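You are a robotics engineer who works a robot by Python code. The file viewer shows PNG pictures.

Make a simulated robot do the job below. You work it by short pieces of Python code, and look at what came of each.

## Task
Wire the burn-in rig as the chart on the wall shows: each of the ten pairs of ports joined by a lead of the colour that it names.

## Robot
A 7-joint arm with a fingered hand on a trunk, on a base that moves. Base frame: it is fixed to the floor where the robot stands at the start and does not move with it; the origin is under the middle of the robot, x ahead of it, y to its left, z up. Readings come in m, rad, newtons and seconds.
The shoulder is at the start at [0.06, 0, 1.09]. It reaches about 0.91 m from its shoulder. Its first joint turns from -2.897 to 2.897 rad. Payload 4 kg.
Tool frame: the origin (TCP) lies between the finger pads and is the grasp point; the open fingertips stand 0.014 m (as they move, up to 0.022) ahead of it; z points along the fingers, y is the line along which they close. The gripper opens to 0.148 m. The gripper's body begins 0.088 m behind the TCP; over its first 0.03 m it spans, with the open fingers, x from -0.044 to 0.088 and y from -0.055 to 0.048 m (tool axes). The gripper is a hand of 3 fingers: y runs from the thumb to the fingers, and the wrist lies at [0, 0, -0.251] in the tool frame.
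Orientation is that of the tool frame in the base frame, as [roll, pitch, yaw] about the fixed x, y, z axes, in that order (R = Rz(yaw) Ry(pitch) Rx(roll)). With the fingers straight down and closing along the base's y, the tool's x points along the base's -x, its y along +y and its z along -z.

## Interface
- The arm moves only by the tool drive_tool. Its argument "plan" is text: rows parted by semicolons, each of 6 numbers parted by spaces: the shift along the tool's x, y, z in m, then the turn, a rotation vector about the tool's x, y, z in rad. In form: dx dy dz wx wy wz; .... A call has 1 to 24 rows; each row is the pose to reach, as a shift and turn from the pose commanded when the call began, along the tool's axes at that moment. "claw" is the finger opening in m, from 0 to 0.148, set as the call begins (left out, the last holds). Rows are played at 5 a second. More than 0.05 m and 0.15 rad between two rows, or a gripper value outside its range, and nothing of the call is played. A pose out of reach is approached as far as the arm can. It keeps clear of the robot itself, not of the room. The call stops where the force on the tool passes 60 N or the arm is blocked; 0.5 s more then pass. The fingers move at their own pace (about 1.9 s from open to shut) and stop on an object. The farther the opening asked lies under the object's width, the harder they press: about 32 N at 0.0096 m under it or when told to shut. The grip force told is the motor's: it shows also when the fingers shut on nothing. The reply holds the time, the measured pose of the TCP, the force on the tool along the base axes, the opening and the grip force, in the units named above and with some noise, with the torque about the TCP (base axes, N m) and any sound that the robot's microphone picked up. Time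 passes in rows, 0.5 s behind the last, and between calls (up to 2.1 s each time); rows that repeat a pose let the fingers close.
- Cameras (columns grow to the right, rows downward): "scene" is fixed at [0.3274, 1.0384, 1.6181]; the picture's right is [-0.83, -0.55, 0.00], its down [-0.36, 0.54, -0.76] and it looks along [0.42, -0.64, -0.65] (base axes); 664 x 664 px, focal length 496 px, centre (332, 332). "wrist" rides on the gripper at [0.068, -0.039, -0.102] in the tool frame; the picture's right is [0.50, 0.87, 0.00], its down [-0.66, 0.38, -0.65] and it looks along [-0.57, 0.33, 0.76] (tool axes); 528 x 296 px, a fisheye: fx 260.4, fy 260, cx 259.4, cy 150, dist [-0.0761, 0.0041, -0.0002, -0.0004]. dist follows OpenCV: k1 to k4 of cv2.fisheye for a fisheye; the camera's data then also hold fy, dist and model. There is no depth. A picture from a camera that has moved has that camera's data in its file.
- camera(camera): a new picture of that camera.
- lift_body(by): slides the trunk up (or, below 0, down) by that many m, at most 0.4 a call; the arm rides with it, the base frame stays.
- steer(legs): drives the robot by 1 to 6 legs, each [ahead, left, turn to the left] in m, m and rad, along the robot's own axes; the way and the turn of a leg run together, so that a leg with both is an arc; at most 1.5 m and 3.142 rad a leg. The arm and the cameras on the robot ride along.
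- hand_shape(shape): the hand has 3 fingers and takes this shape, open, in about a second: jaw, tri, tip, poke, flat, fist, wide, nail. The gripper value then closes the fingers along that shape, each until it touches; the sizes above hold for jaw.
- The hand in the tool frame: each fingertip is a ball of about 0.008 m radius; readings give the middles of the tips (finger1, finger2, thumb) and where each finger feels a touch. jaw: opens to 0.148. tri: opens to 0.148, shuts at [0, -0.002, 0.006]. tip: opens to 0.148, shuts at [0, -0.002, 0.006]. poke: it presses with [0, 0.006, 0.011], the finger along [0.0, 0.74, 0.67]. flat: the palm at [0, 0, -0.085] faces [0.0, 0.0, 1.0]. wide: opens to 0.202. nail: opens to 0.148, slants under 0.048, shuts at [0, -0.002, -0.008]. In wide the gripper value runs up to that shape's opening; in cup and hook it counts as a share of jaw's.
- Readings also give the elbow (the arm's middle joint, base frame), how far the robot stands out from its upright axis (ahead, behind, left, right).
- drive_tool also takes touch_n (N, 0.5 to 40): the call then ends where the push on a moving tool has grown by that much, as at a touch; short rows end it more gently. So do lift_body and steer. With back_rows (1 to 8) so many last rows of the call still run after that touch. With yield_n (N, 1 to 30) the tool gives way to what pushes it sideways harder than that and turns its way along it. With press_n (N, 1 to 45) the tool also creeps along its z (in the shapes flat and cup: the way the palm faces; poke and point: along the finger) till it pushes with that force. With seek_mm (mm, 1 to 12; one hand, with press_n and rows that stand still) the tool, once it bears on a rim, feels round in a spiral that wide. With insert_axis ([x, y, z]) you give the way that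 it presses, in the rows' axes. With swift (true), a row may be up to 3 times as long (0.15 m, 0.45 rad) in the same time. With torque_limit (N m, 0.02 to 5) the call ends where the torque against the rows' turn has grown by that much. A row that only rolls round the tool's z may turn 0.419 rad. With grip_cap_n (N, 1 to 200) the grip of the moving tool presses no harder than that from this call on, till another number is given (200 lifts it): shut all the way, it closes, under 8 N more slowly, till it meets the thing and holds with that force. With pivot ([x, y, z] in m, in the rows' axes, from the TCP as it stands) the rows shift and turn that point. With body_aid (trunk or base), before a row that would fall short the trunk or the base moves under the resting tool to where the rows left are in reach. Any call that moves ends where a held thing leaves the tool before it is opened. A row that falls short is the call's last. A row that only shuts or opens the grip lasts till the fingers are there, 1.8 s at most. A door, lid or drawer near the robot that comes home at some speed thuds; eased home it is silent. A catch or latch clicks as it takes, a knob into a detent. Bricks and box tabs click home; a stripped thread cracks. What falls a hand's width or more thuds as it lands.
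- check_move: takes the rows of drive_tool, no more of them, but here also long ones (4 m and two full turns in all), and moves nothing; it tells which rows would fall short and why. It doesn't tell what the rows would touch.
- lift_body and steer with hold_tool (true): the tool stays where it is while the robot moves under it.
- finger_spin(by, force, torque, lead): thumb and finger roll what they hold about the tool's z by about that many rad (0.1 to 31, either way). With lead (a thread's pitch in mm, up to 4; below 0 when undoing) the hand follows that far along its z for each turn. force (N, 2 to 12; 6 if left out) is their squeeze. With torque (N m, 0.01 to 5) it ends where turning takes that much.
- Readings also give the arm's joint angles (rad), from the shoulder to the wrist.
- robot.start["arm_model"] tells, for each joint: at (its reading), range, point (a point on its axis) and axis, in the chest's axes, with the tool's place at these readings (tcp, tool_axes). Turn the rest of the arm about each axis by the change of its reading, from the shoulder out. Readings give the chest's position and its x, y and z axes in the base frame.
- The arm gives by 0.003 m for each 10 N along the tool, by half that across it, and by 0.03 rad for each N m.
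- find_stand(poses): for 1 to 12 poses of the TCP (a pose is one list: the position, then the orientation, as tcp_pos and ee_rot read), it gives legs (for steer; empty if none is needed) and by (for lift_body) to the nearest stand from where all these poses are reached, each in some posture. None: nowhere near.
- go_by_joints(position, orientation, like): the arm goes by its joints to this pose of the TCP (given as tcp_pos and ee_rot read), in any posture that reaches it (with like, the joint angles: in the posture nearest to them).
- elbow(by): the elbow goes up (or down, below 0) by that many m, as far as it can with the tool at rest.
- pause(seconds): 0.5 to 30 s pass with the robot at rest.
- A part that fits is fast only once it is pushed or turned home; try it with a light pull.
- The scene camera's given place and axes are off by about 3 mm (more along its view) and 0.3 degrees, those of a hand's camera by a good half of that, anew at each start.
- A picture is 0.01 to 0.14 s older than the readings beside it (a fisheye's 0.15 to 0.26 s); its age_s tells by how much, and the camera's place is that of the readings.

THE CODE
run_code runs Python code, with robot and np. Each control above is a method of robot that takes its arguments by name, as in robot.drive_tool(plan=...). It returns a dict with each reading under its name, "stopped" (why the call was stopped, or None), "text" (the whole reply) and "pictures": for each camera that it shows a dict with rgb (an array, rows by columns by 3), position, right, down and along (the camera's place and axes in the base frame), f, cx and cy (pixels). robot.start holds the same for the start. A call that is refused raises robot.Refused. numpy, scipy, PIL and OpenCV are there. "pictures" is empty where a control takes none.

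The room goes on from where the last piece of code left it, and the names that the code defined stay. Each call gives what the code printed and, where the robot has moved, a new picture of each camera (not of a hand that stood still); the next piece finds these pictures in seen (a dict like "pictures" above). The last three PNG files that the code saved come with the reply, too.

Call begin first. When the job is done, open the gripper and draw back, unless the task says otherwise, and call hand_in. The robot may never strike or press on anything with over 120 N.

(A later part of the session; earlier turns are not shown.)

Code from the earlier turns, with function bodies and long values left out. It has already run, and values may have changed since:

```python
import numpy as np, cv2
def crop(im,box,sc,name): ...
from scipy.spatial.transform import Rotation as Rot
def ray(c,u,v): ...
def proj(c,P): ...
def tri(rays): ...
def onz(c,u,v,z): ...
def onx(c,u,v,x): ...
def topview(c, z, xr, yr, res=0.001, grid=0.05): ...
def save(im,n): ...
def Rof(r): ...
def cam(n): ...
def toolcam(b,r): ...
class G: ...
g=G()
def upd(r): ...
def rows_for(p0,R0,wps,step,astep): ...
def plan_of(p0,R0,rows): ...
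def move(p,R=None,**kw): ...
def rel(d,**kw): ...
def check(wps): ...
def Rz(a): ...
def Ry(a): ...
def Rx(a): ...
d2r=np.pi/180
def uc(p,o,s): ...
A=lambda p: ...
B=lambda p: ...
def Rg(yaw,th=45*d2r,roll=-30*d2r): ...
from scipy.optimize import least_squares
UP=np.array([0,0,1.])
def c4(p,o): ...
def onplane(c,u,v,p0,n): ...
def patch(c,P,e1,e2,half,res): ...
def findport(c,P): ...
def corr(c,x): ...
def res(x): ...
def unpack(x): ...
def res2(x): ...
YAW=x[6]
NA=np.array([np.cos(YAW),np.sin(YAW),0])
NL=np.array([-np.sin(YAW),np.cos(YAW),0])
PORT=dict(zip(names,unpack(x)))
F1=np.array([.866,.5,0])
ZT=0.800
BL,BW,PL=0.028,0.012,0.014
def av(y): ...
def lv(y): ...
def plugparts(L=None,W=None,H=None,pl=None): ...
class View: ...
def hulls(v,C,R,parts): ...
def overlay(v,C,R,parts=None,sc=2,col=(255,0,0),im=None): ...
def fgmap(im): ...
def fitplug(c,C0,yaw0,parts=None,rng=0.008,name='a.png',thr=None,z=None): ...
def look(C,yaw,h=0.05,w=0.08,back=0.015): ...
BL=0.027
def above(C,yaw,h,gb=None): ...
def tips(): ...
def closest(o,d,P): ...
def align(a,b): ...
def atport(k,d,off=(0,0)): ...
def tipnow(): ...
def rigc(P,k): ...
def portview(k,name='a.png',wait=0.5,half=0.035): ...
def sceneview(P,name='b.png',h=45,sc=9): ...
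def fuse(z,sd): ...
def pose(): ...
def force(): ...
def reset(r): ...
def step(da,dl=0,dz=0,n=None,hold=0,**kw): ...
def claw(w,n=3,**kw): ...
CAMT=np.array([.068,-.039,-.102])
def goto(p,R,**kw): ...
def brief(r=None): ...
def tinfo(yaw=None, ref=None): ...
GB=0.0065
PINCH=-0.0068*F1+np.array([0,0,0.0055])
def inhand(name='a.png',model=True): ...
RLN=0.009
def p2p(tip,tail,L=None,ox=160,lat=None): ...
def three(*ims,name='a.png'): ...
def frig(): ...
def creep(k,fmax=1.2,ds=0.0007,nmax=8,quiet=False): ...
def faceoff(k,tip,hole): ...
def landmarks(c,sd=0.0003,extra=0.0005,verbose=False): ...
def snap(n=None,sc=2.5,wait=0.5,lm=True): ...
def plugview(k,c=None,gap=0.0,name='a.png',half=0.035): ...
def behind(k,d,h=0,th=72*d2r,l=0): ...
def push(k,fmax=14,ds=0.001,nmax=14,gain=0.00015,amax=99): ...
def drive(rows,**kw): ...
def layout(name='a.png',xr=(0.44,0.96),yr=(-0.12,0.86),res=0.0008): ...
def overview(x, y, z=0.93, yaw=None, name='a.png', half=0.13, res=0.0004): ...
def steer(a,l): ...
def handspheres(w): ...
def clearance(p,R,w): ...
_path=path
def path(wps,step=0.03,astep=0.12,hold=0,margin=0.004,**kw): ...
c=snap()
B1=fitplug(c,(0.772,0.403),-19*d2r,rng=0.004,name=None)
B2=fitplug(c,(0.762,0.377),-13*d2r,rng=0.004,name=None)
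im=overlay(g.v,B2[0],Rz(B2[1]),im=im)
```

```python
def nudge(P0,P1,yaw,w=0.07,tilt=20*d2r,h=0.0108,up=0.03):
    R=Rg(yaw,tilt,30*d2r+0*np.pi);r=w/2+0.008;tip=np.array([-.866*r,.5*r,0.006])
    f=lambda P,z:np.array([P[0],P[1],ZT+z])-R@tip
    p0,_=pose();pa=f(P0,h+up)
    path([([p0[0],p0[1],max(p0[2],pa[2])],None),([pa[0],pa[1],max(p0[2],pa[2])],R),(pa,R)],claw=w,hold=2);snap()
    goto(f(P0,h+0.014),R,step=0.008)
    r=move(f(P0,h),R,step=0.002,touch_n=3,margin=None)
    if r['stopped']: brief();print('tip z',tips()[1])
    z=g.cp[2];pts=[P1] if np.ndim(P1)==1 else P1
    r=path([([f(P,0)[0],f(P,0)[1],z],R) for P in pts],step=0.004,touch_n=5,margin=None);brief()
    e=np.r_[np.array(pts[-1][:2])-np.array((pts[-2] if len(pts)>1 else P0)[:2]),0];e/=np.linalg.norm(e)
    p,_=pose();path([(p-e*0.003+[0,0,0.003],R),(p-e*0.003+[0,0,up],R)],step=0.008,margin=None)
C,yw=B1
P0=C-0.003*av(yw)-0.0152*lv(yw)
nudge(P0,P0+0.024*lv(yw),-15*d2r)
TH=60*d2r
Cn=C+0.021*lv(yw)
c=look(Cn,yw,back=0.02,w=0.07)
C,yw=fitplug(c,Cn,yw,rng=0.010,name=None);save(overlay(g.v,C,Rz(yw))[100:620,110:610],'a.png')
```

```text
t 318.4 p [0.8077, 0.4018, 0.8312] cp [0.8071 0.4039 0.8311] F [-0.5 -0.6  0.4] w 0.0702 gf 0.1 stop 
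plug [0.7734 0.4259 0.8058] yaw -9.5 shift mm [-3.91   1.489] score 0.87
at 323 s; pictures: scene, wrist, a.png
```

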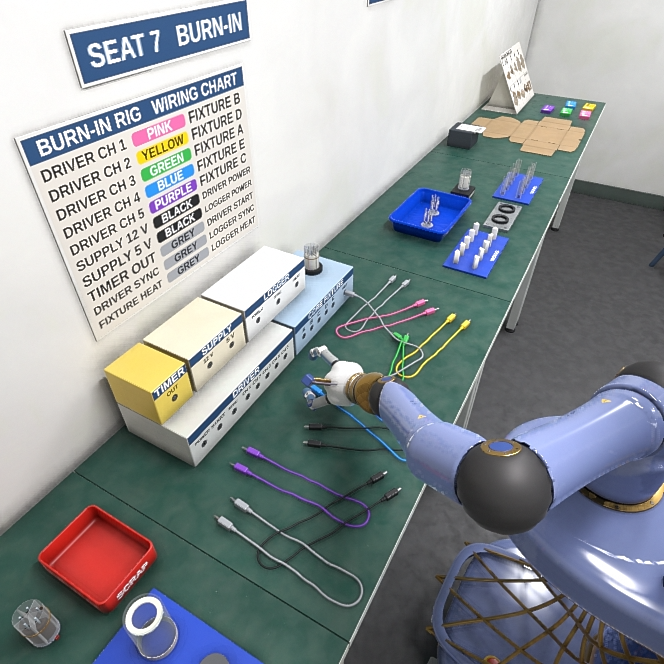

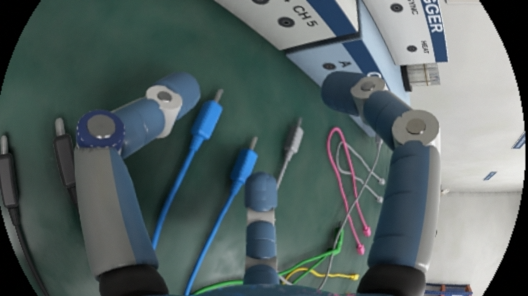

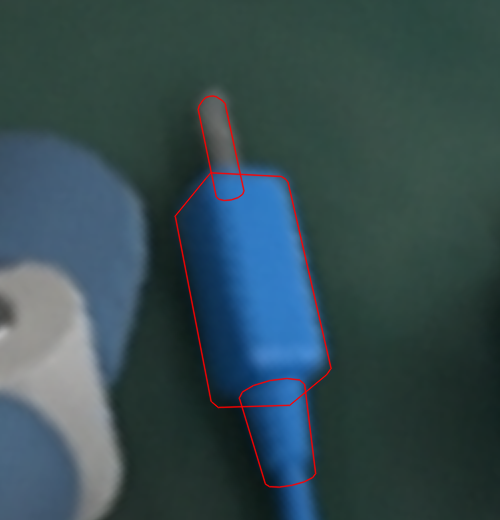

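```python
def pick(C,yw,gb=None,lift=0.03,L=None):
    g.yaw=yw;gb=gb or GB
    goto(*above(C,yw,0.020,gb),claw=0.021,step=0.012,grip_cap_n=200);claw(0.021,2)
    goto(*above(C,yw,0.007,gb),step=0.005,margin=None)
    r=move(*above(C,yw,-0.004,gb),step=0.001,touch_n=2.5,margin=None);z0=g.cp[2]
    if not r['stopped']: print('no touch')
    step(0,0,-0.002,n=3,hold=2,claw=0.015);print('F',force().round(1),end='');tinfo()
    step(0,0,-0.001,n=3,hold=3,claw=0.011);print('F',force().round(1),end='');tinfo()
    claw(0.0,7);print('F',force().round(1),'w',g.r['width'],'gf',g.r['finger_force'],end='');tinfo()
    p,R=pose();p[2]=z0-0.001
    g.tip=R.T@(C+av(yw)*((L or BL)/2+PL)-p);g.ax=R.T@av(yw);g.rad=np.linalg.norm(g.tip-PINCH)
    r=step(0,0,lift,n=8);brief();tinfo()
    if r['stopped'] or r['width']<0.006: raise Exception('lost')
def standoff(k,via=(),d=0.012,zc=None,step_=0.02):
    p,R=pose();p1,R1=atport(k,0.045,(0,0.012));zc=zc or max(p[2],p1[2])
    g.yaw=YAW
    path([([p[0],p[1],zc],R)]+list(via)+[([p1[0],p1[1],zc],R1),(p1,R1)],step=step_,astep=0.10)
    if g.r['stopped'] or g.r['width']<0.006: brief();raise Exception('lost')
    goto(*atport(k,d),step=0.008)
    o,im=inhand();brief();print('tip',rigc(tipnow(),k),'joints',g.r['joint angles'],'elbow',g.r['elbow'])
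BL=0.0275;PL=0.0142
pick(C,yw)
standoff('CH4')
```

```text
STOPPED stopped in row 7: the force on the tool changed by as much as was aske
F [-0.1 -0.3 -0.3]  tips [[6.3, -0.3, 22.7], [1.4, -10.6, 10.5], [0.5, 12.9, 9.0]] touch [None, [1.4, -4.4, 10.5], [0.7, 7.0, 9.6]]
F [-0.6 -0.   0.4]  tips [[2.1, -0.7, 19.8], [0.6, -11.8, 12.0], [1.2, 12.3, 9.5]] touch [[3.5, -1.9, 13.2], [0.5, -5.3, 11.0], [0.9, 6.2, 8.5]]
F [ 0.6 -0.2  1.8] w 0.0146 gf 32.1  tips [[-0.7, -0.5, 17.9], [0.6, -11.8, 12.0], [0.3, 10.1, 10.7]] touch [[4.2, -1.2, 12.6], [1.4, -7.0, 11.4], [1.5, 6.0, 10.1]]
t 335.3 p [0.7671, 0.4293, 0.8477] cp [0.7661 0.4276 0.8476] F [ 0.3  1.  -0.1] w 0.0144 gf 22.1 stop 
  tips [[-1.3, -0.2, 48.0], [0.5, -10.9, 41.0], [0.2, 11.6, 39.1]] touch [[3.9, -2.6, 41.2], [1.5, -4.9, 41.2], [-0.2, 6.6, 39.6]]
t 339.2 p [0.8318, 0.4319, 0.8476] cp [0.8308 0.432  0.847 ] F [-0.38 -0.03 -0.42] w 0.0144 gf 22.5 stop 
tip [-11.0667  -0.0019  -0.0171] joints [-0.941, 1.422, -1.127, 1.981, -0.293, -0.937, 2.396] elbow [0.4285, 0.6408, 1.1196]
at 339 s; pictures: scene, wrist, a.png
```

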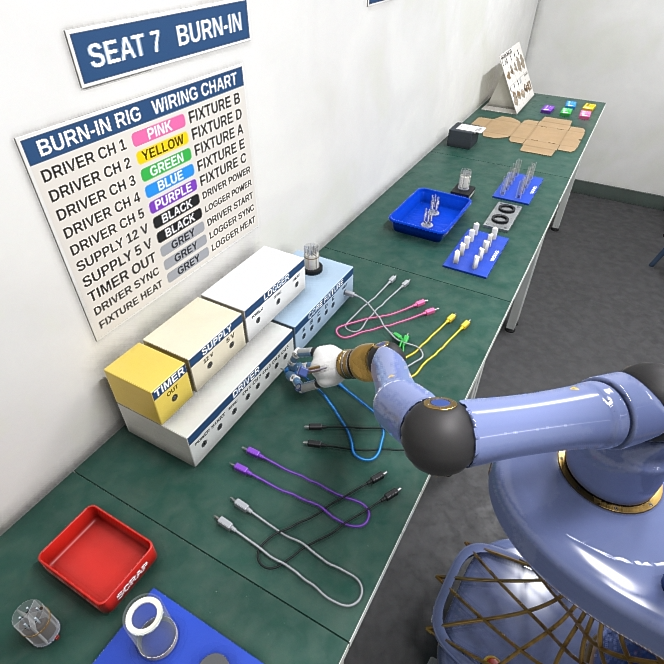

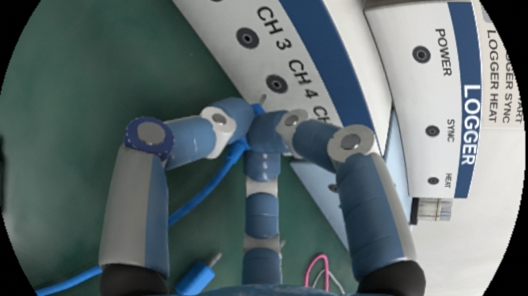

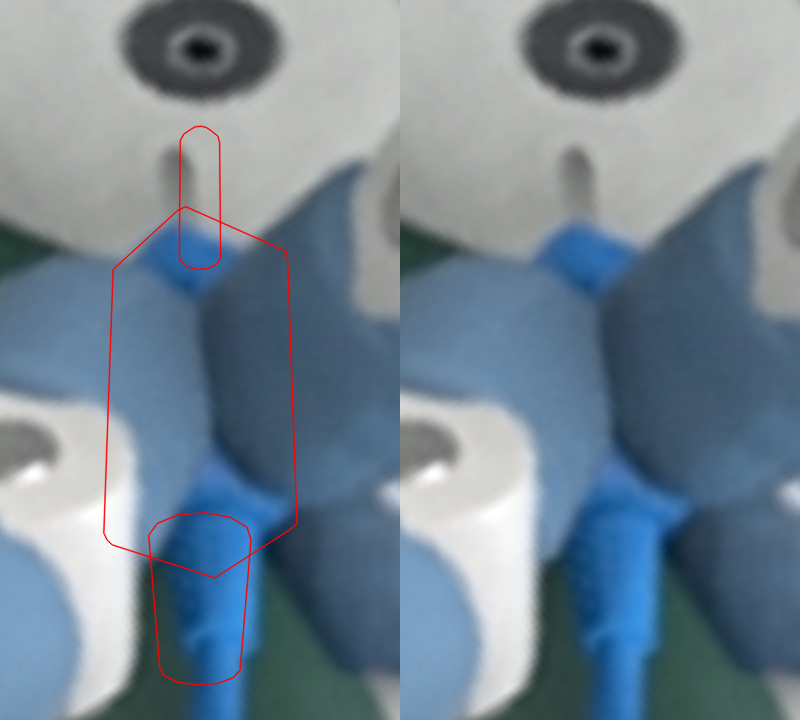

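```python
def p2p(tip,tail,L=None,ox=160,drad=0.001):
    L=L or BL+PL+RLN;v=g.v;p,R=g.vp
    o,d1=v.ray((tip[0]+ox)/2-.25,(tip[1]+3)/2-.25);_,d2=v.ray((tail[0]+ox)/2-.25,tail[1]/2-.25)
    mid=p+R@PINCH;LT=R@np.array([.5,-.866,0]);t0=p+R@g.tip;a0=R@g.ax
    def f(x):
        A=o+d1*x[0];B=o+d2*x[1];a=(A-B)/np.linalg.norm(A-B);Q=A+a*((mid-A)@a)
        return [(np.linalg.norm(A-B)-L)/0.0006,((Q-mid)@LT+0.0005)/0.0008,((Q-mid)[2]+0.004)/0.0015,(np.linalg.norm(A-mid)-g.rad-drad)/0.001]
    s=least_squares(f,[np.linalg.norm(t0-o),np.linalg.norm(t0-a0*L-o)]);x=s.x
    A=o+d1*x[0];B=o+d2*x[1];a=(A-B)/np.linalg.norm(A-B)
    print('res',np.round(s.fun,2),'tip moved',(np.array([NA,NL,UP])@(A-t0)*1000).round(1),'pitch %.1f yaw %.1f'%(np.arcsin(a[2])/d2r,(np.arctan2(a[1],a[0])-YAW)/d2r))
    g.tip=R.T@(A-p);g.ax=R.T@a
def tryin(k,fstop=5.5,amax=10.5):
    goto(*atport(k,0.011),step=0.004,astep=0.06);snap();goto(*atport(k,0.0035),step=0.003)
    log=[]
    while True:
        f=frig();lat=np.clip(f[1:]*0.0002,-0.0005,0.0005)*(np.abs(f[1:])>0.7)
        r=step(0.001,lat[0],lat[1],n=1,hold=3);f=frig();a=rigc(tipnow(),k)[0];log.append((a,f))
        print('%.1f'%a,f.round(1),end='; ')
        depth=a+f[0]*0.37
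        if r['stopped']: print(r['stopped']);return 'stop',depth
        if -f[0]>1.8 and depth<2.2 and len(log)>1 and log[-2][1][0]-f[0]>1.0: print();return 'face',depth
        if -f[0]>3.2 and depth<3.2: print();return 'face',depth
        if -f[0]>fstop or a>amax: print();return 'in',depth
def contactview(k):
    o2=portview(k,None,half=0.025);three((o2,160),(o2,880))
p2p((176,146),(222,648))
res_=tryin('CH4');print(res_);contactview('CH4')
```

```text
res [ 0.46 -0.46 -0.41 -0.86] tip moved [-0.3  0.7 -2.7] pitch -4.4 yaw 2.2
-2.8 [-0.   0.2  0.1]; -1.8 [-0.2 -0.  -0.6]; -0.9 [-1.  -0.3  0.1]; 0.2 [-0.6  0.7  0.8]; 1.2 [-1.4  1.3  0.8]; 2.1 [-1.4  0.7  0.5]; 3.2 [-2.2  0.7  1.3]; 4.1 [-3.7  0.6  1.9]; 
('face', np.float64(2.7702357836628826))
tip in port frame (a,l,z) mm [4.1464 0.3597 0.9347] F [-3.43  0.59  1.42]
at 352 s; pictures: scene, wrist, a.png
```

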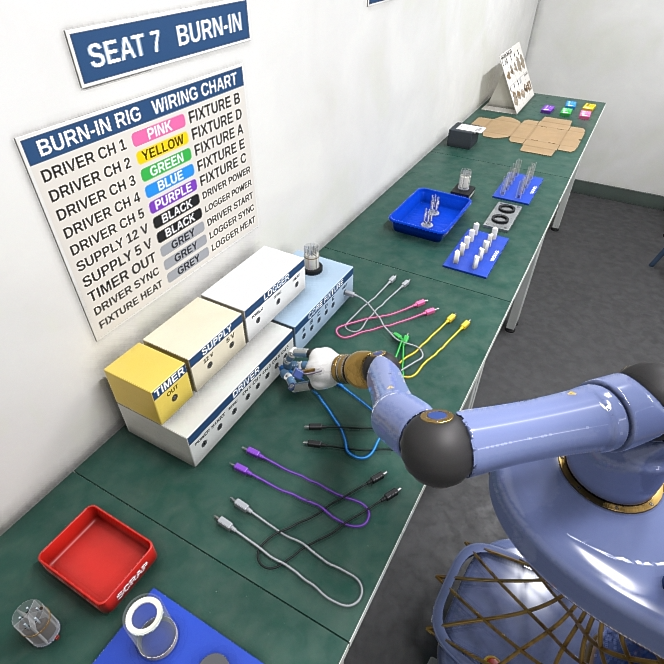

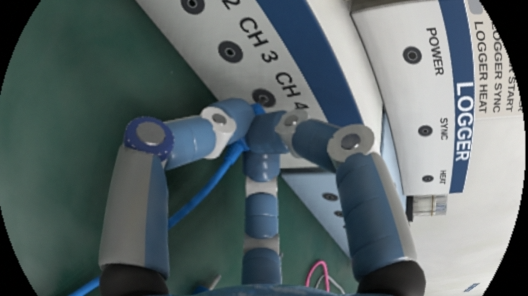

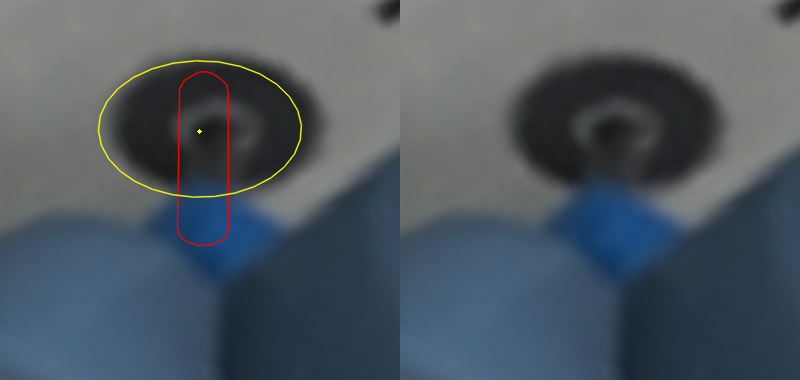

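```python
step(0,0.0003,0.0007,n=1,hold=2)
push('CH4',fmax=8,nmax=9,gain=0.0003);brief();tinfo();contactview('CH4')
```

```text
1.0 (0.1) [-2.9 -0.1  1.4] ; 2.0 (1.1) [-2.8  0.6  1.3] ; 3.0 (1.9) [-3.2 -0.2  1. ] ; 4.0 (2.8) [-3.8  0.2  0.4] ; 5.0 (3.0) [-6.  -0.3  1. ] ; 6.0 (3.5) [-7.6 -0.9  0.8] ; 7.0 (3.7) [-10.   -0.5   0.7] ; 
t 362.2 p [0.85, 0.4346, 0.8501] cp [0.852  0.435  0.8505] F [-9.91 -1.21  0.7 ] w 0.0151 gf 32.5 stop 
  tips [[-2.9, 0.2, 50.2], [0.5, -10.9, 44.0], [0.5, 11.0, 42.3]] touch [[2.9, -1.4, 43.0], [0.5, -6.3, 44.0], [1.0, 6.1, 42.7]]
tip in port frame (a,l,z) mm [11.1034  0.5518  3.4268] F [-9.9  -1.28  0.19]
at 363 s; pictures: scene, wrist, a.png
```

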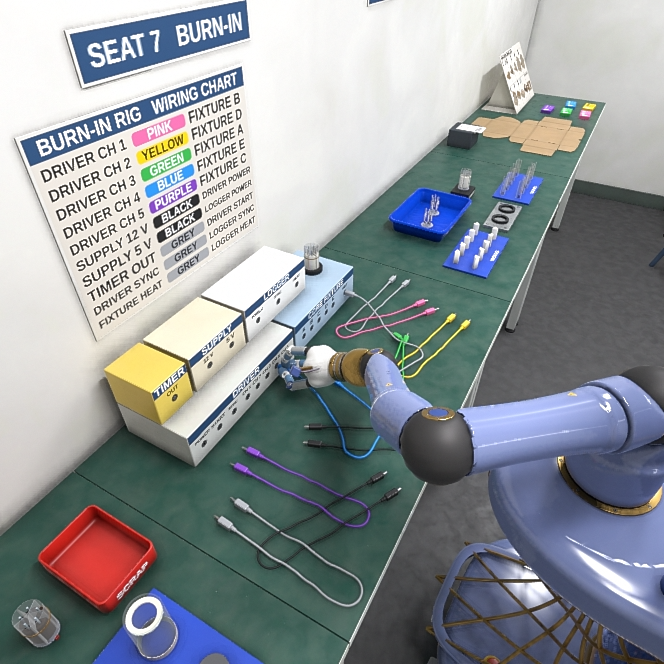

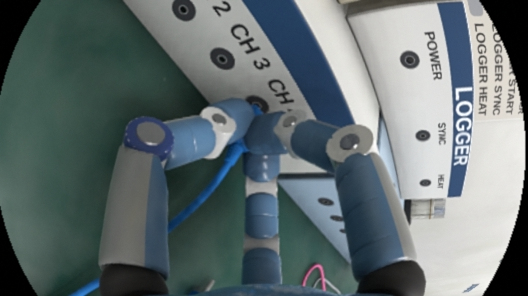

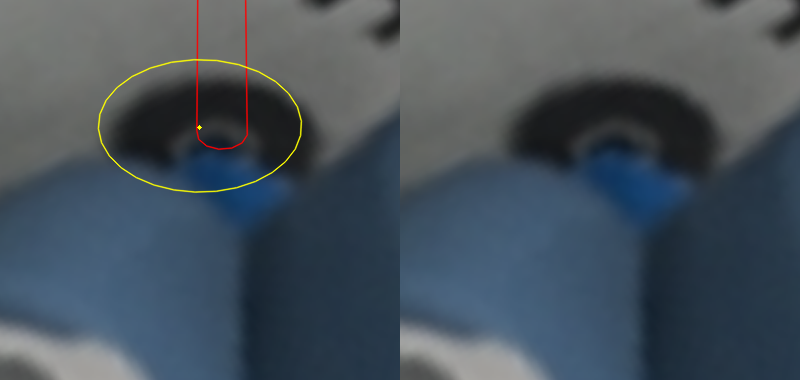

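```python
def relieve():
    f=frig()
    if f[0]<-1.5: step((f[0]+1.0)*0.00036,n=3,hold=1)
def home(k,gap=0.0085,fmax=34,th=72*d2r,L=None):
    g.used.add(k);L=L or BL
    relieve();claw(0.020,5)
    d0=gap+L+0.0065;p1,R1=behind(k,d0,0,th);p,R=pose()
    path([(p1+[0,0,max(0,p[2]-p1[2])*0.7],R1),(p1,R1)],step=0.004,astep=0.05,margin=0.002);snap();goto(p1,R1,margin=0.002)
    claw(0.0,7,grip_cap_n=10);print('F',frig().round(1),'w',g.r['width'],end='');tinfo()
    claw(0.0,3,grip_cap_n=22)
    return drivehome(k,fmax)
def drivehome(k,fmax=34,ds=0.0015):
    a0=g.cp@NA;snapd=False
    for i in range(20):
        f=frig();lat=np.clip(f[1:]*0.00012,-0.0004,0.0004)*(np.abs(f[1:])>1.2)
        r=step(ds,lat[0],lat[1],n=1,hold=2);f=frig();a=(g.cp@NA-a0)*1000;h=r.get('heard')
        print('%.1f'%(a+f[0]*0.36),f.round(0),h or '',end='; ')
        if h and 'snap' in str(h): snapd=True
        if r['stopped'] or -f[0]>fmax or (snapd and -f[0]>20) or a+f[0]*0.36>15: break
    print('\nSNAP' if snapd else '\nNO SNAP',r['stopped']);return snapd
def release(k,name='a.png'):
    relieve();claw(0.019,5,grip_cap_n=200)
    p,R=pose();path([(p+[0,0,0.014]-0.003*NA,R),(p+[0,0,0.03]-0.010*NA,R)],step=0.005,margin=0.002)
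    move(PORT[k]-0.056*NA+0.038*UP,Rg(YAW,35*d2r),claw=0.045,step=0.012,astep=0.1);snap(wait=0.7)
    return plugview(k,gap=0.0018,name=name)
step(0,0,-0.0015,n=2,hold=1)
ok=home('CH4')
if ok: release('CH4')
```

```text
F [-1.2 -0.3  1.4] w 0.0021  tips [[8.7, -0.0, 42.4], [3.9, -6.9, 30.4], [4.7, 7.4, 30.1]] touch [[14.8, 0.6, 39.1], [5.7, -1.6, 32.4], [5.0, 3.8, 32.5]]
-0.1 [-5. -0.  5.] ; -0.0 [-8. -0.  5.] ; 1.1 [-9.  0.  6.] ; 1.8 [-12.  -1.   5.] ; 3.5 [-11.  -0.   4.] ; 4.9 [-11.  -1.   3.] snap; 6.0 [-13.  -1.   3.] ; 5.7 [-18.  -1.   3.] ; 6.6 [-19.   0.   3.] ; 6.5 [-24.  -1.   3.] ; 
SNAP None
at 388 s; pictures: scene, wrist, a.png
```

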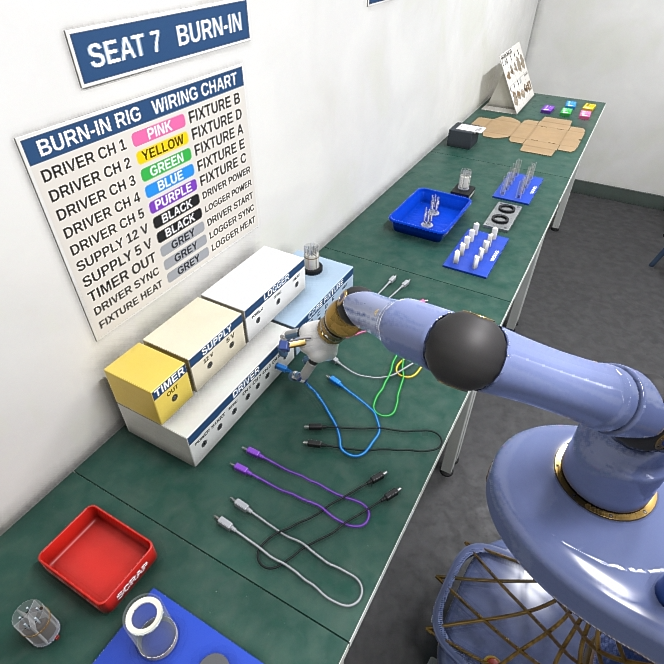

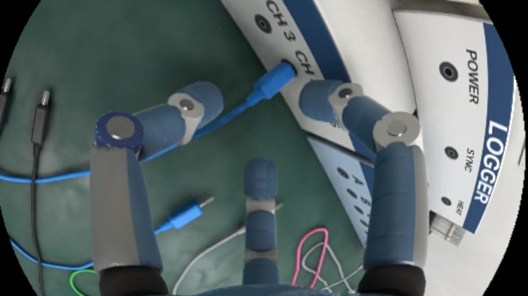

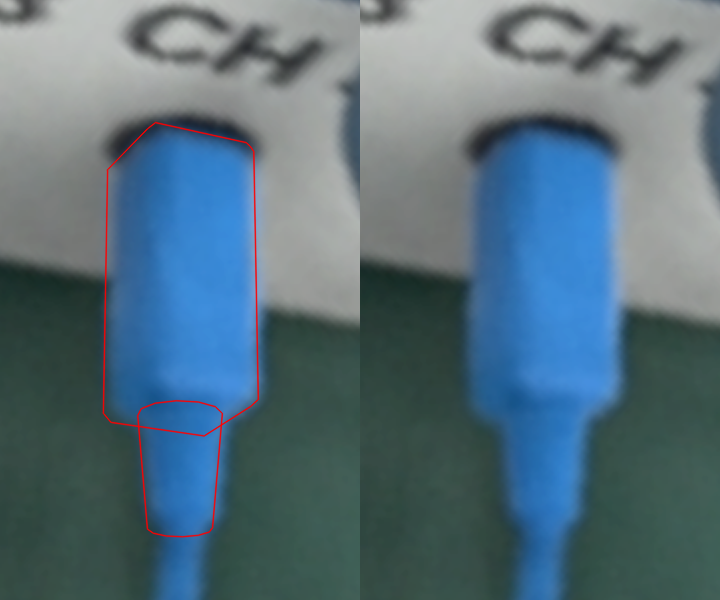

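```python
rel([-0.02,0,0.04]);steer(-0.07,-0.06)
def find(C0,yaw0,rng=0.008,back=0.02,name='a.png',parts=None,**kw):
    c=look(C0,yaw0,back=back,w=0.07)
    C,yw=fitplug(c,C0,yaw0,rng=rng,name=None,parts=parts,**kw);o=overlay(g.v,C,Rz(yw),parts)[60:660,110:610]
    if name: save(cv2.resize(o,None,fx=0.8,fy=0.8,interpolation=cv2.INTER_AREA),name)
    print('joints',g.r['joint angles'],'elbow',g.r['elbow']);return C,yw
C,yw=find((0.755,0.379),-9*d2r)
```

```text
base [0.0763, 0.3233, 0.009] None
plug [0.7538 0.3789 0.8058] yaw -10.7 shift mm [-1.2387 -0.1102] score 0.87
joints [-1.138, 1.311, -1.169, 2.079, -0.305, -0.618, 2.524] elbow [0.3063, 0.6098, 1.1382]
at 393 s; pictures: scene, wrist, a.png
```

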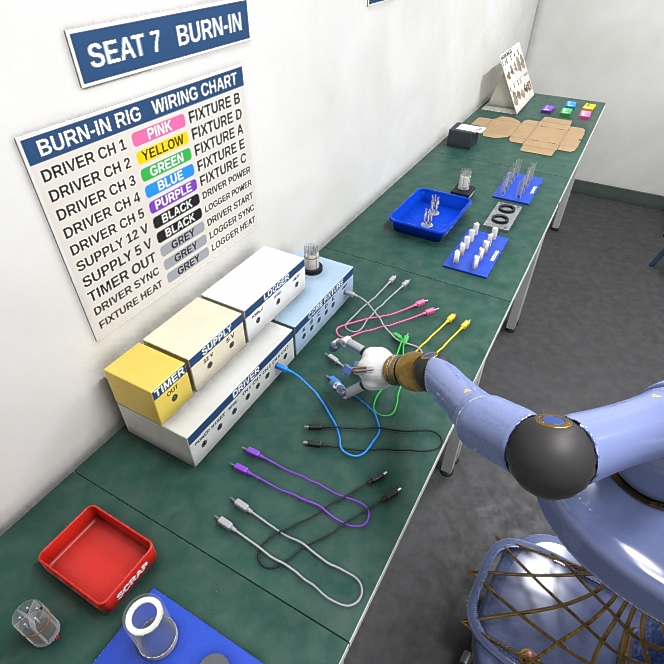

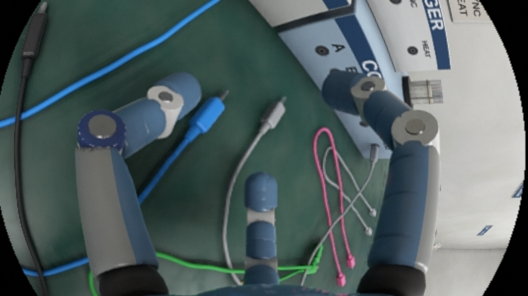

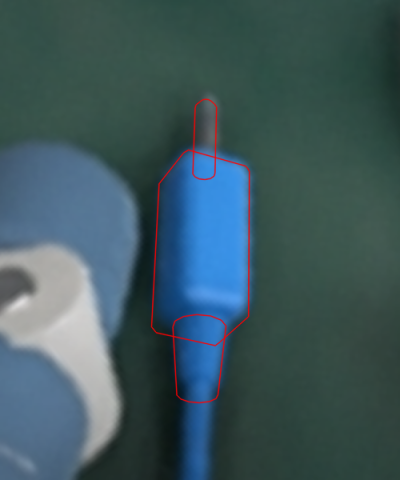

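```python
def elbow(by=0.3):
    r=upd(robot.elbow(by=by));g.P=g.P+np.eye(3)*0.0006**2;fuse(np.array(r['tcp_pos']),0.001);print('elbow',r['elbow'],r['joint angles'],r['stopped'])
elbow(0.25);c=snap();C,yw=fitplug(c,C,yw,rng=0.002,name=None)
pick(C,yw)
standoff('E',zc=0.88)
```

```text
elbow [0.3761, 0.4323, 1.282] [-0.459, 0.763, -0.274, 2.079, 0.431, -0.681, 1.089] None
plug [0.7534 0.3792 0.8058] yaw -10.8 shift mm [-0.3942  0.2977] score 0.86
STOPPED stopped in row 8: the force on the tool changed by as much as was aske
F [ 0.2 -0.5  1.9]  tips [[3.9, -0.0, 22.3], [1.1, -12.2, 10.4], [1.4, 10.3, 8.9]] touch [None, [-0.1, -6.9, 10.1], [0.7, 5.6, 9.6]]
F [-0.8  0.2  3.2]  tips [[2.8, 0.1, 19.7], [2.2, -11.9, 8.7], [1.4, 10.3, 7.9]] touch [[2.3, -2.4, 12.9], [0.8, -7.1, 9.5], [1.5, 5.3, 7.6]]
F [ 0.2 -0.2  4.8] w 0.0135 gf 31.9  tips [[-0.1, -0.3, 18.3], [0.7, -11.2, 10.3], [0.5, 9.9, 9.3]] touch [[5.5, -0.8, 9.9], [1.0, -6.3, 10.4], [1.3, 6.3, 9.0]]
t 408.9 p [0.7461, 0.3806, 0.8466] cp [0.7456 0.3809 0.8465] F [0.1 0.5 0.1] w 0.013 gf 22.6 stop 
  tips [[0.0, -1.8, 46.4], [1.0, -10.0, 39.3], [1.9, 10.6, 37.9]] touch [[4.7, -0.8, 40.2], [0.7, -5.6, 39.3], [1.9, 6.1, 39.1]]
t 415.3 p [0.8485, 0.1698, 0.8471] cp [0.8481 0.1708 0.8458] F [ 0.42 -0.13 -0.36] w 0.0126 gf 28.8 stop 
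tip [-12.4128   0.4111  -0.9859] joints [0.335, 1.002, -0.01, 1.525, -0.756, -0.534, 1.527] elbow [0.4266, 0.2279, 1.2122]
at 415 s; pictures: scene, wrist, a.png
```

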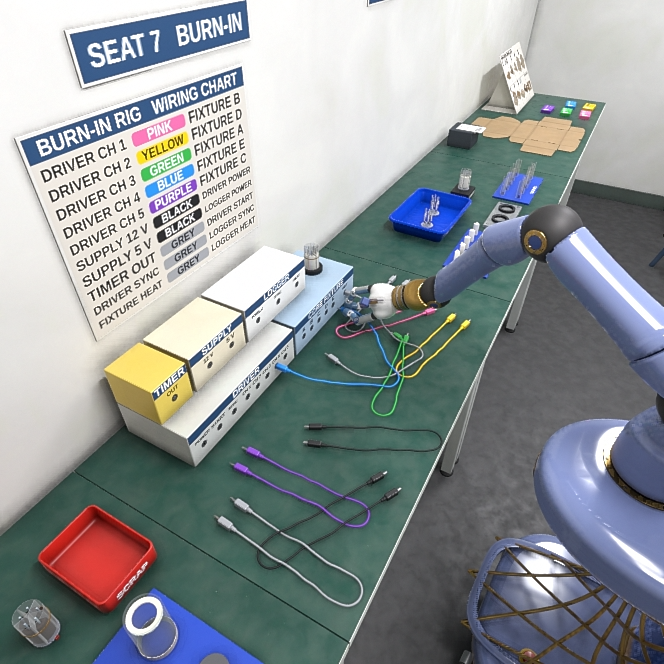

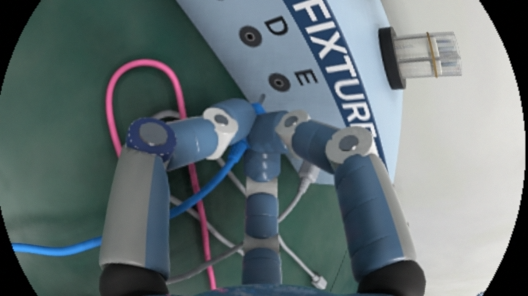

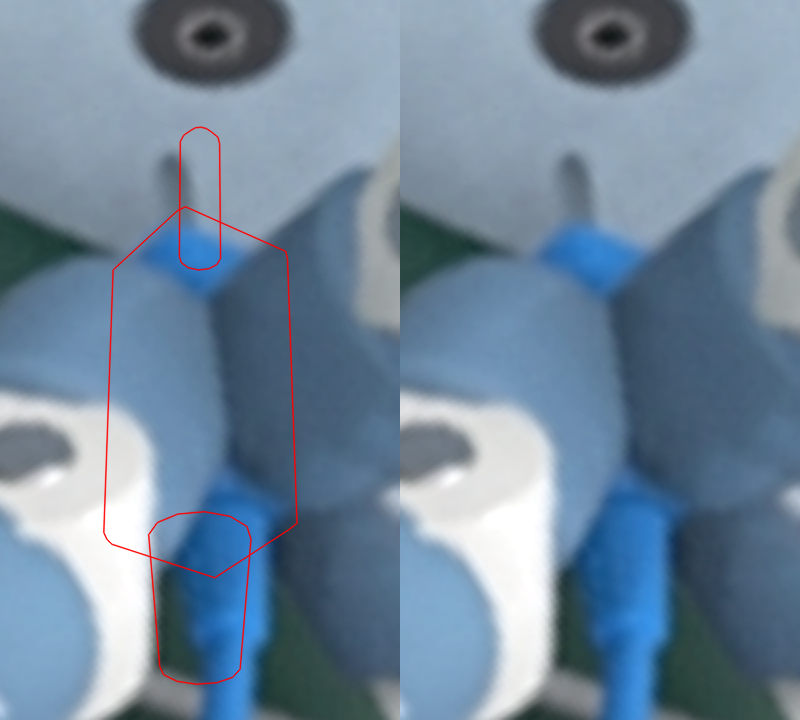

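```python
def tryin(k,fstop=7.5,start=True):
    if start: goto(*atport(k,0.011),step=0.004,astep=0.06);snap();goto(*atport(k,0.003),step=0.003)
    first=None
    for i in range(22):
        f=frig();e=f[1:]-np.array([0,-0.13*min(f[0],0)]);lat=np.clip(e*0.0003,-0.0005,0.0005)*(np.abs(e)>0.6)
        r=step(0.001,lat[0],lat[1],n=1,hold=3);f=frig();a=rigc(tipnow(),k)[0]
        depth=a+f[0]*0.37
        print('%.1f'%depth,f.round(1),end='; ')
        if r['stopped']: print(r['stopped']);return 'stop',depth
        if -f[0]>3 and depth<1.0: print();return 'face',depth
        if -f[0]>fstop or depth>9: print();print('tip',rigc(tipnow(),k));return ('in' if depth>4.8 else 'stuck'),depth
    return 'stop',depth
def finish(k,gap=None,**kw):
    st,depth=tryin(k,**kw);print(st,depth)
    if st!='in': contactview(k);return False
    if not home(k,gap=gap or max(0.0065,0.0155-depth/1000)): return False
    release(k);return True
p2p((171,152),(230,640),drad=0.002)
finish('E')
```

```text
res [ 0.66 -0.93 -0.27 -1.24] tip moved [ 0.1  0.5 -3.9] pitch -6.2 yaw 2.3
-2.2 [ 0.1  0.1 -0.3]; -1.3 [ 0.  -0.2 -0.3]; -0.4 [-0.4  0.3  0.4]; 0.3 [-1.3 -0.1  0.4]; 1.1 [-1.8  0.5  0.9]; 2.1 [-1.6  0.   0.6]; 2.5 [-3.2  0.3  1.1]; 3.4 [-3.6  0.1  1.1]; 4.6 [-3.   0.8  1.3]; 5.6 [-2.2 -0.1  0.8]; 6.2 [-3.4 -0.1  0.9]; 6.2 [-6.1 -0.9  0.4]; 7.1 [-6.3  0.3  0.2]; 7.4 [-8.1 -0.   1. ]; 
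tip [10.4292  0.1895  1.4039]
in 7.415530308181987
F [-0.8 -0.1  1. ] w 0.0017  tips [[9.0, -0.9, 44.0], [4.6, -7.3, 29.8], [4.6, 8.2, 29.3]] touch [[13.7, -0.4, 40.9], [6.3, -1.7, 32.3], [5.2, 2.7, 32.2]]
-0.2 [-5. -0.  4.] ; 0.5 [-7. -1.  4.] ; 1.2 [-9. -0.  4.] ; 2.0 [-11.  -1.   4.] ; 3.1 [-12.  -0.   4.] ; 3.0 [-17.   1.   3.] ; 3.5 [-19.   0.   3.] ; 5.3 [-19.   0.   2.] snap; 7.3 [-17.   1.   1.] ; 7.7 [-20.   1.   2.] ; 
SNAP None
at 462 s; pictures: scene, wrist, a.png
```

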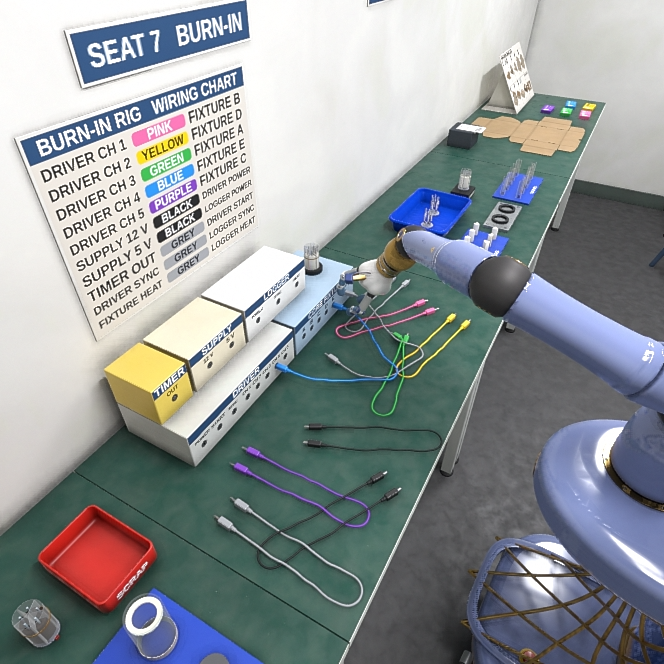

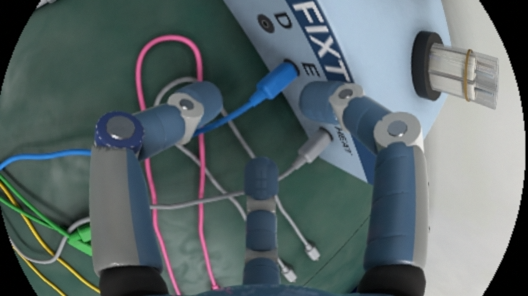

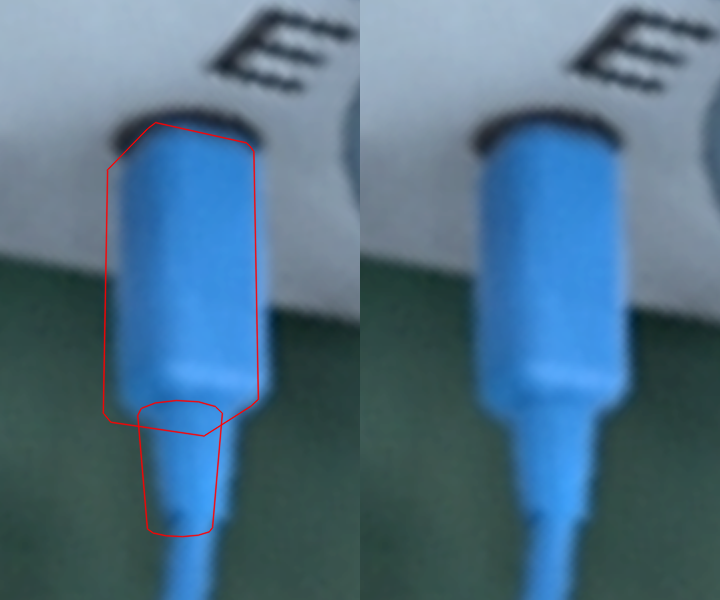

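```python
rel([-0.03,0,0.04])
c=overview(0.72,0.22,0.92,half=0.14);brief();print(g.r['joint angles'])
```

```text
off by [ 75.281  -45.7947   0.9087]
SHORT
t 464.8 p [0.803, 0.175, 0.9125] cp [0.7277 0.2208 0.9116] F [-0.3  0.  -0.6] w 0.1475 gf 0.1 stop 
   > out of reach, approached as far as the arm can: row 3 (row 3: joint 7 at its end (1 is at the shoulder); short by 0.013 m and 0.14 rad)
Traceback (most recent call last):
  File "code61", line 3, in <module>
    c=overview(0.72,0.22,0.92,half=0.14);brief();print(g.r['joint angles'])
  File "code50", line 8, in overview
    path([([p0[0],p0[1],zz],None),([p[0],p[1],zz],R),(p,R)],claw=0.148);c=snap(wait=0.7)
    ~~~~^^^^^^^^^^^^^^^^^^^^^^^^^^^^^^^^^^^^^^^^^^^^^^^^^^^^^^^^^^^^^^^
  File "code52", line 27, in path
    return _path(wps,step,astep,hold,**kw)
  File "code31", line 34, in path
    if g.off: print('SHORT');brief();raise Exception('short')
                                     ^^^^^^^^^^^^^^^^^^^^^^^^
Exception: short
at 465 s; pictures: scene, wrist
```

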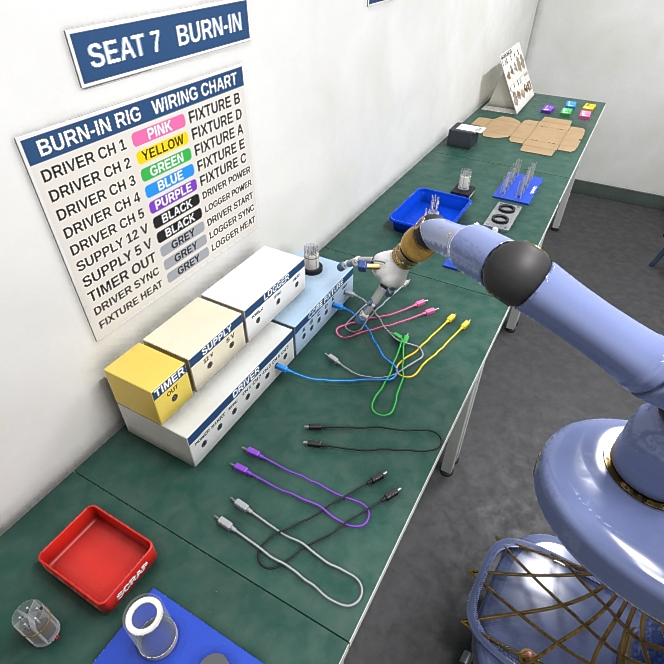

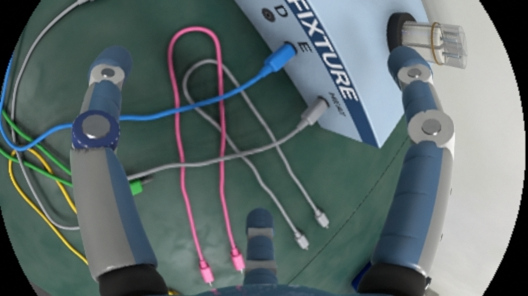

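```python
reset(g.r);print(g.r['joint angles'])
def joints_to(p,R,like):
    e=Rot.from_matrix(R).as_euler('xyz')
    r=robot.go_by_joints(position=[float(x) for x in p],orientation=[float(x) for x in e],like=[float(x) for x in like]);upd(r)
    g.cp=np.array(p,float);g.P=np.eye(3)*0.001**2;z=np.array(r['tcp_pos'])
    if np.linalg.norm(z-g.cp)>0.005: reset(r)
    else: fuse(z,0.001)
    print('joints',r['joint angles'],'elbow',r['elbow'],r['stopped'])
rel([-0.05,0,0.09])
joints_to((0.72,0.22,1.02),Rg(YAW,41*d2r,30*d2r),[0.25,0.5,0.05,2.0,0,-0.2,2.2])
c=overview(0.72,0.22,0.92,half=0.14);brief();print(g.r['joint angles'])
```

```text
[-0.284, 1.047, -1.04, 1.438, -1.562, -0.911, 3.007]
off by [ 15.8  -1.  -26.7]
SHORT
t 465.7 p [0.7688, 0.174, 0.9758] cp [0.753  0.175  1.0025] F [ 0.3 -0.1  0.6] w 0.1475 gf 0.1 stop 
   > out of reach, approached as far as the arm can: row 3 (row 3: joint 7 at its end (1 is at the shoulder); short by 0.003 m and 0.0 rad)
Traceback (most recent call last):
  File "code7", line 37, in rel
    p,R=pose();return move(p+np.array(d),R,**kw)
                      ~~~~^^^^^^^^^^^^^^^^^^^^^^
  File "code7", line 35, in move
    def move(p,R=None,**kw): return path([(p,R)],**kw)
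                                    ~~~~^^^^^^^^^^^^^^
  File "code52", line 27, in path
    return _path(wps,step,astep,hold,**kw)
  File "code31", line 34, in path
    if g.off: print('SHORT');brief();raise Exception('short')
                                     ^^^^^^^^^^^^^^^^^^^^^^^^
Exception: short
at 466 s; pictures: scene, wrist
```

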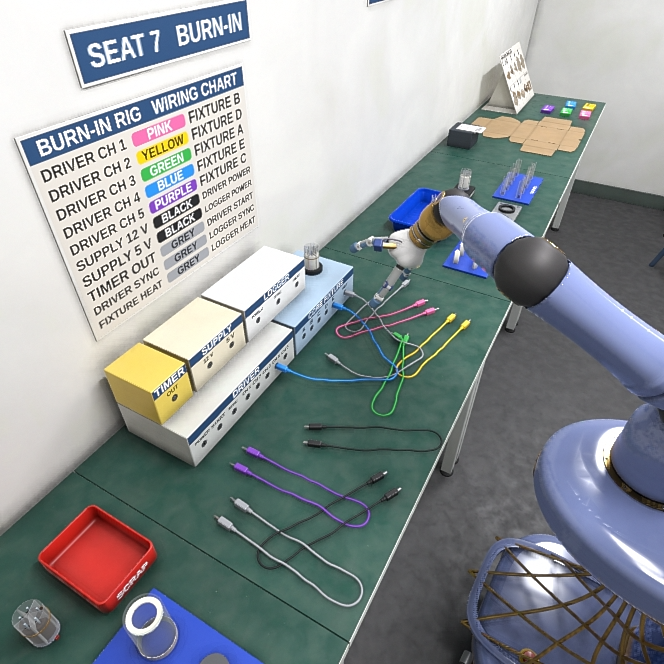

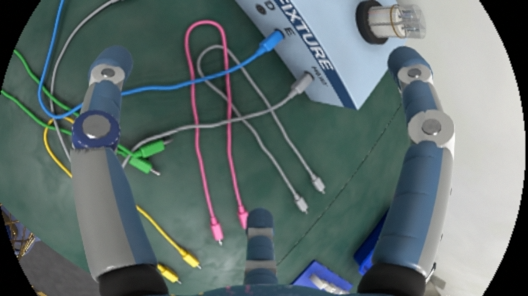

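```python
reset(g.r);p,R=pose()
move(p,R@Rz(-0.7),claw=0.04);move((0.66,0.22,1.06),R@Rz(-0.7));print(g.r['joint angles'])
joints_to((0.68,0.22,1.04),Rg(YAW,41*d2r,30*d2r),[0.25,0.3,0.05,2.1,0,-0.1,2.2])
c=overview(0.72,0.22,0.92,half=0.14);brief();print(g.r['joint angles'])
```

```text
[-0.819, 0.714, -1.581, 1.908, -1.791, -1.077, 2.307]
joints [1.026, 0.302, 0.836, 1.965, 0.028, 0.29, 1.71] elbow [0.2277, 0.2338, 1.3786] None
t 477.3 p [0.7264, 0.2196, 0.9114] cp [0.7273 0.2202 0.9109] F [-0.19 -0.09  0.02] w 0.1463 gf 0.3 stop 
[0.677, 0.614, 0.497, 1.908, -0.105, 0.007, 1.778]
at 477 s; pictures: scene, wrist, a.png
```

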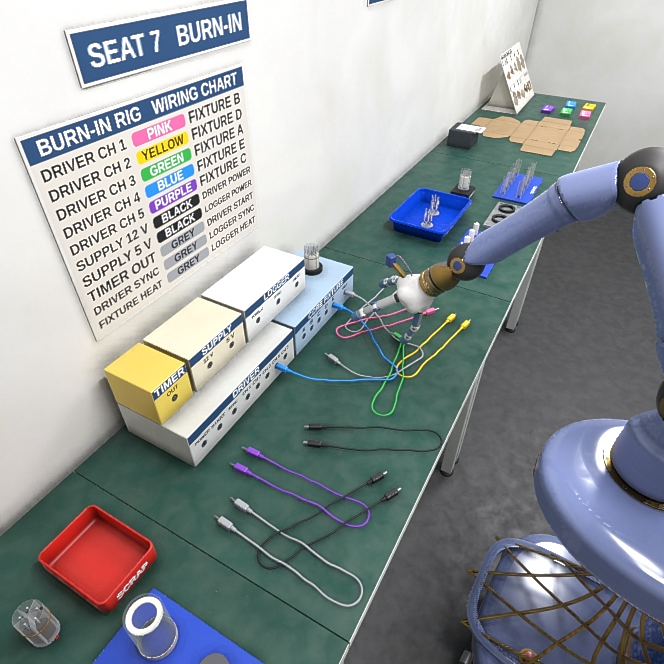

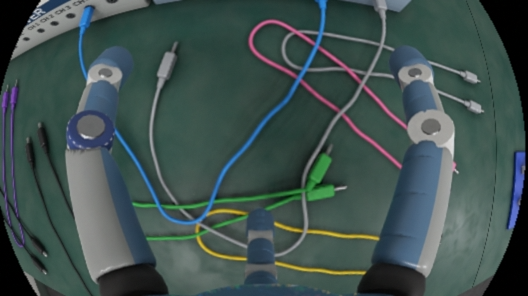

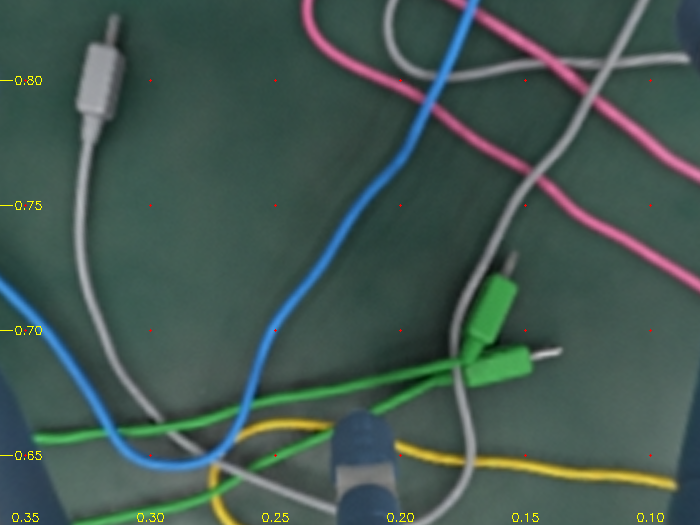

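```python
c=overview(0.705,0.165,0.895,name=None)
G1=fitplug(c,(0.705,0.164),-21*d2r,rng=0.002,name=None);v1=g.v;G2=fitplug(c,(0.686,0.163),-78*d2r,rng=0.002,name=None)
im=overlay(v1,G1[0],Rz(G1[1]));im=overlay(v1,G2[0],Rz(G2[1]),im=im);save(im[60:660,60:660],'a.png')
```

```text
plug [0.7067 0.1638 0.8058] yaw -21.6 shift mm [ 1.7327 -0.1874] score 0.91
plug [0.6868 0.1614 0.8058] yaw -85.2 shift mm [ 0.8448 -1.6498] score 0.85
at 480 s; pictures: scene, wrist, a.png
```

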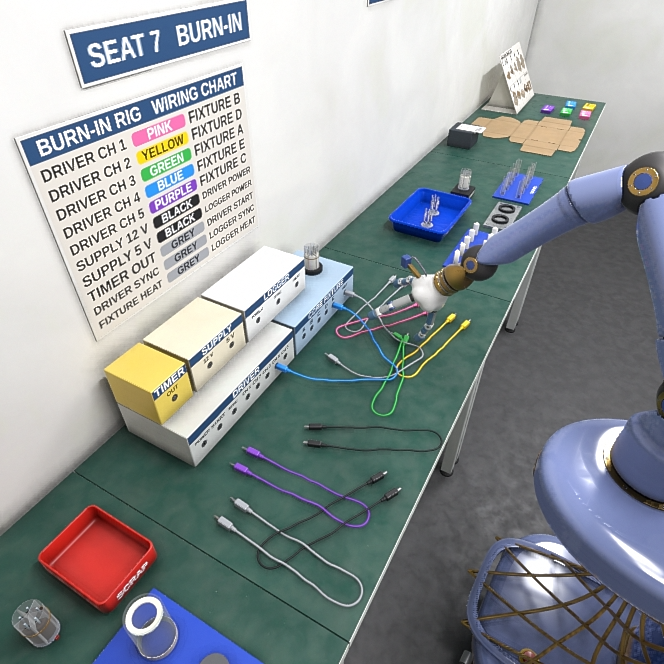

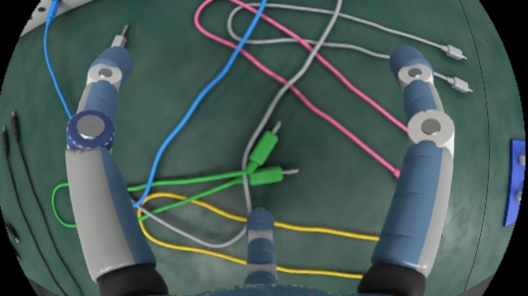

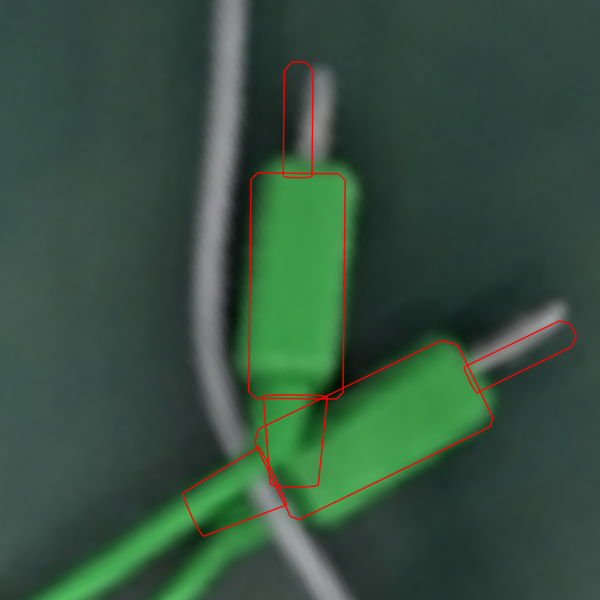

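```python
def grab(C,yw,th=35*d2r,fw=0.004,w0=0.030,lat=0.002,wf=0.006,lift=0.03,stages=(0.022,0.015)):
    global TH
    g.yaw=yw;R=Rg(yw,th)
    def at(h,w,l=0):
        r=w/2+0.008;return np.array([C[0],C[1],ZT+0.0095+h])+fw*av(yw)+l*lv(yw)-R@(-0.5*r*F1+[0,0,0.006])
    p0,_=pose();pa=at(0.03,w0,lat)
    path([([p0[0],p0[1],max(p0[2],pa[2])],None),([pa[0],pa[1],max(p0[2],pa[2])],R),(pa,R)],claw=w0,hold=3,grip_cap_n=200);snap()
    goto(at(0.010,w0,lat),R,step=0.008,margin=None)
    r=move(at(-0.003,w0,lat),R,step=0.001,touch_n=2.5,margin=None);print('F',force().round(1),end='');tinfo()
    dz=g.cp[2]-at(0,w0,lat)[2]
    for w in stages:
        move(at(min(dz,0.002)-0.0008,w,0),R,claw=w,step=0.001,hold=2,margin=None);print('F',force().round(1),end='');tinfo()
    claw(wf,6);print('F',force().round(1),'w',g.r['width'],'gf',g.r['finger_force'],end='');tinfo()
    p,R=pose();g.tip=R.T@(C+av(yw)*(BL/2+PL)-p);g.ax=R.T@av(yw);g.cen=R.T@(C-p);g.th=th;g.zg=p[2]
    r=step(0,0,lift,n=8);brief();tinfo()
C=G1[0]+0.0015*av(G1[1])-0.0005*lv(G1[1]);yw=-26*d2r
grab(C,yw)
```

```text
STOPPED stopped in row 14: the force on the tool changed by as much as was ask
F [-0.1 -0.5  1.2]  tips [[22.2, 0.3, 30.0], [-5.2, -20.6, 11.6], [-6.0, 20.3, 10.0]] touch [None, [-15.2, -27.2, 8.4], [-5.0, 18.8, 0.6]]
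STOPPED stopped in row 6: the held thing left the tool; the commanded pose is 
F [0.7 0.7 2.5]  tips [[19.8, 0.5, 25.5], [-4.1, -16.2, 8.8], [-4.4, 16.2, 8.9]] touch [None, [-14.0, -23.9, 6.5], [-3.1, 16.2, -1.8]]
F [ 2.3 -0.6  2. ]  tips [[5.1, -0.4, 20.8], [1.7, -8.3, 16.5], [-2.5, 11.2, 11.5]] touch [None, [0.3, -5.8, 13.1], None]
F [ 1.8 -0.3  2.2] w 0.0068 gf 4.3  tips [[8.0, 0.3, 19.8], [1.2, -5.3, 16.2], [-1.1, 8.1, 11.8]] touch []
t 496.6 p [0.7147, 0.1605, 0.8508] cp [0.7144 0.1601 0.85  ] F [1.  0.4 0.6] w 0.0051 gf 0.8 stop 
  tips [[9.2, 0.2, 50.3], [-1.0, -7.6, 43.7], [-0.9, 9.6, 42.2]] touch []
at 497 s; pictures: scene, wrist
```

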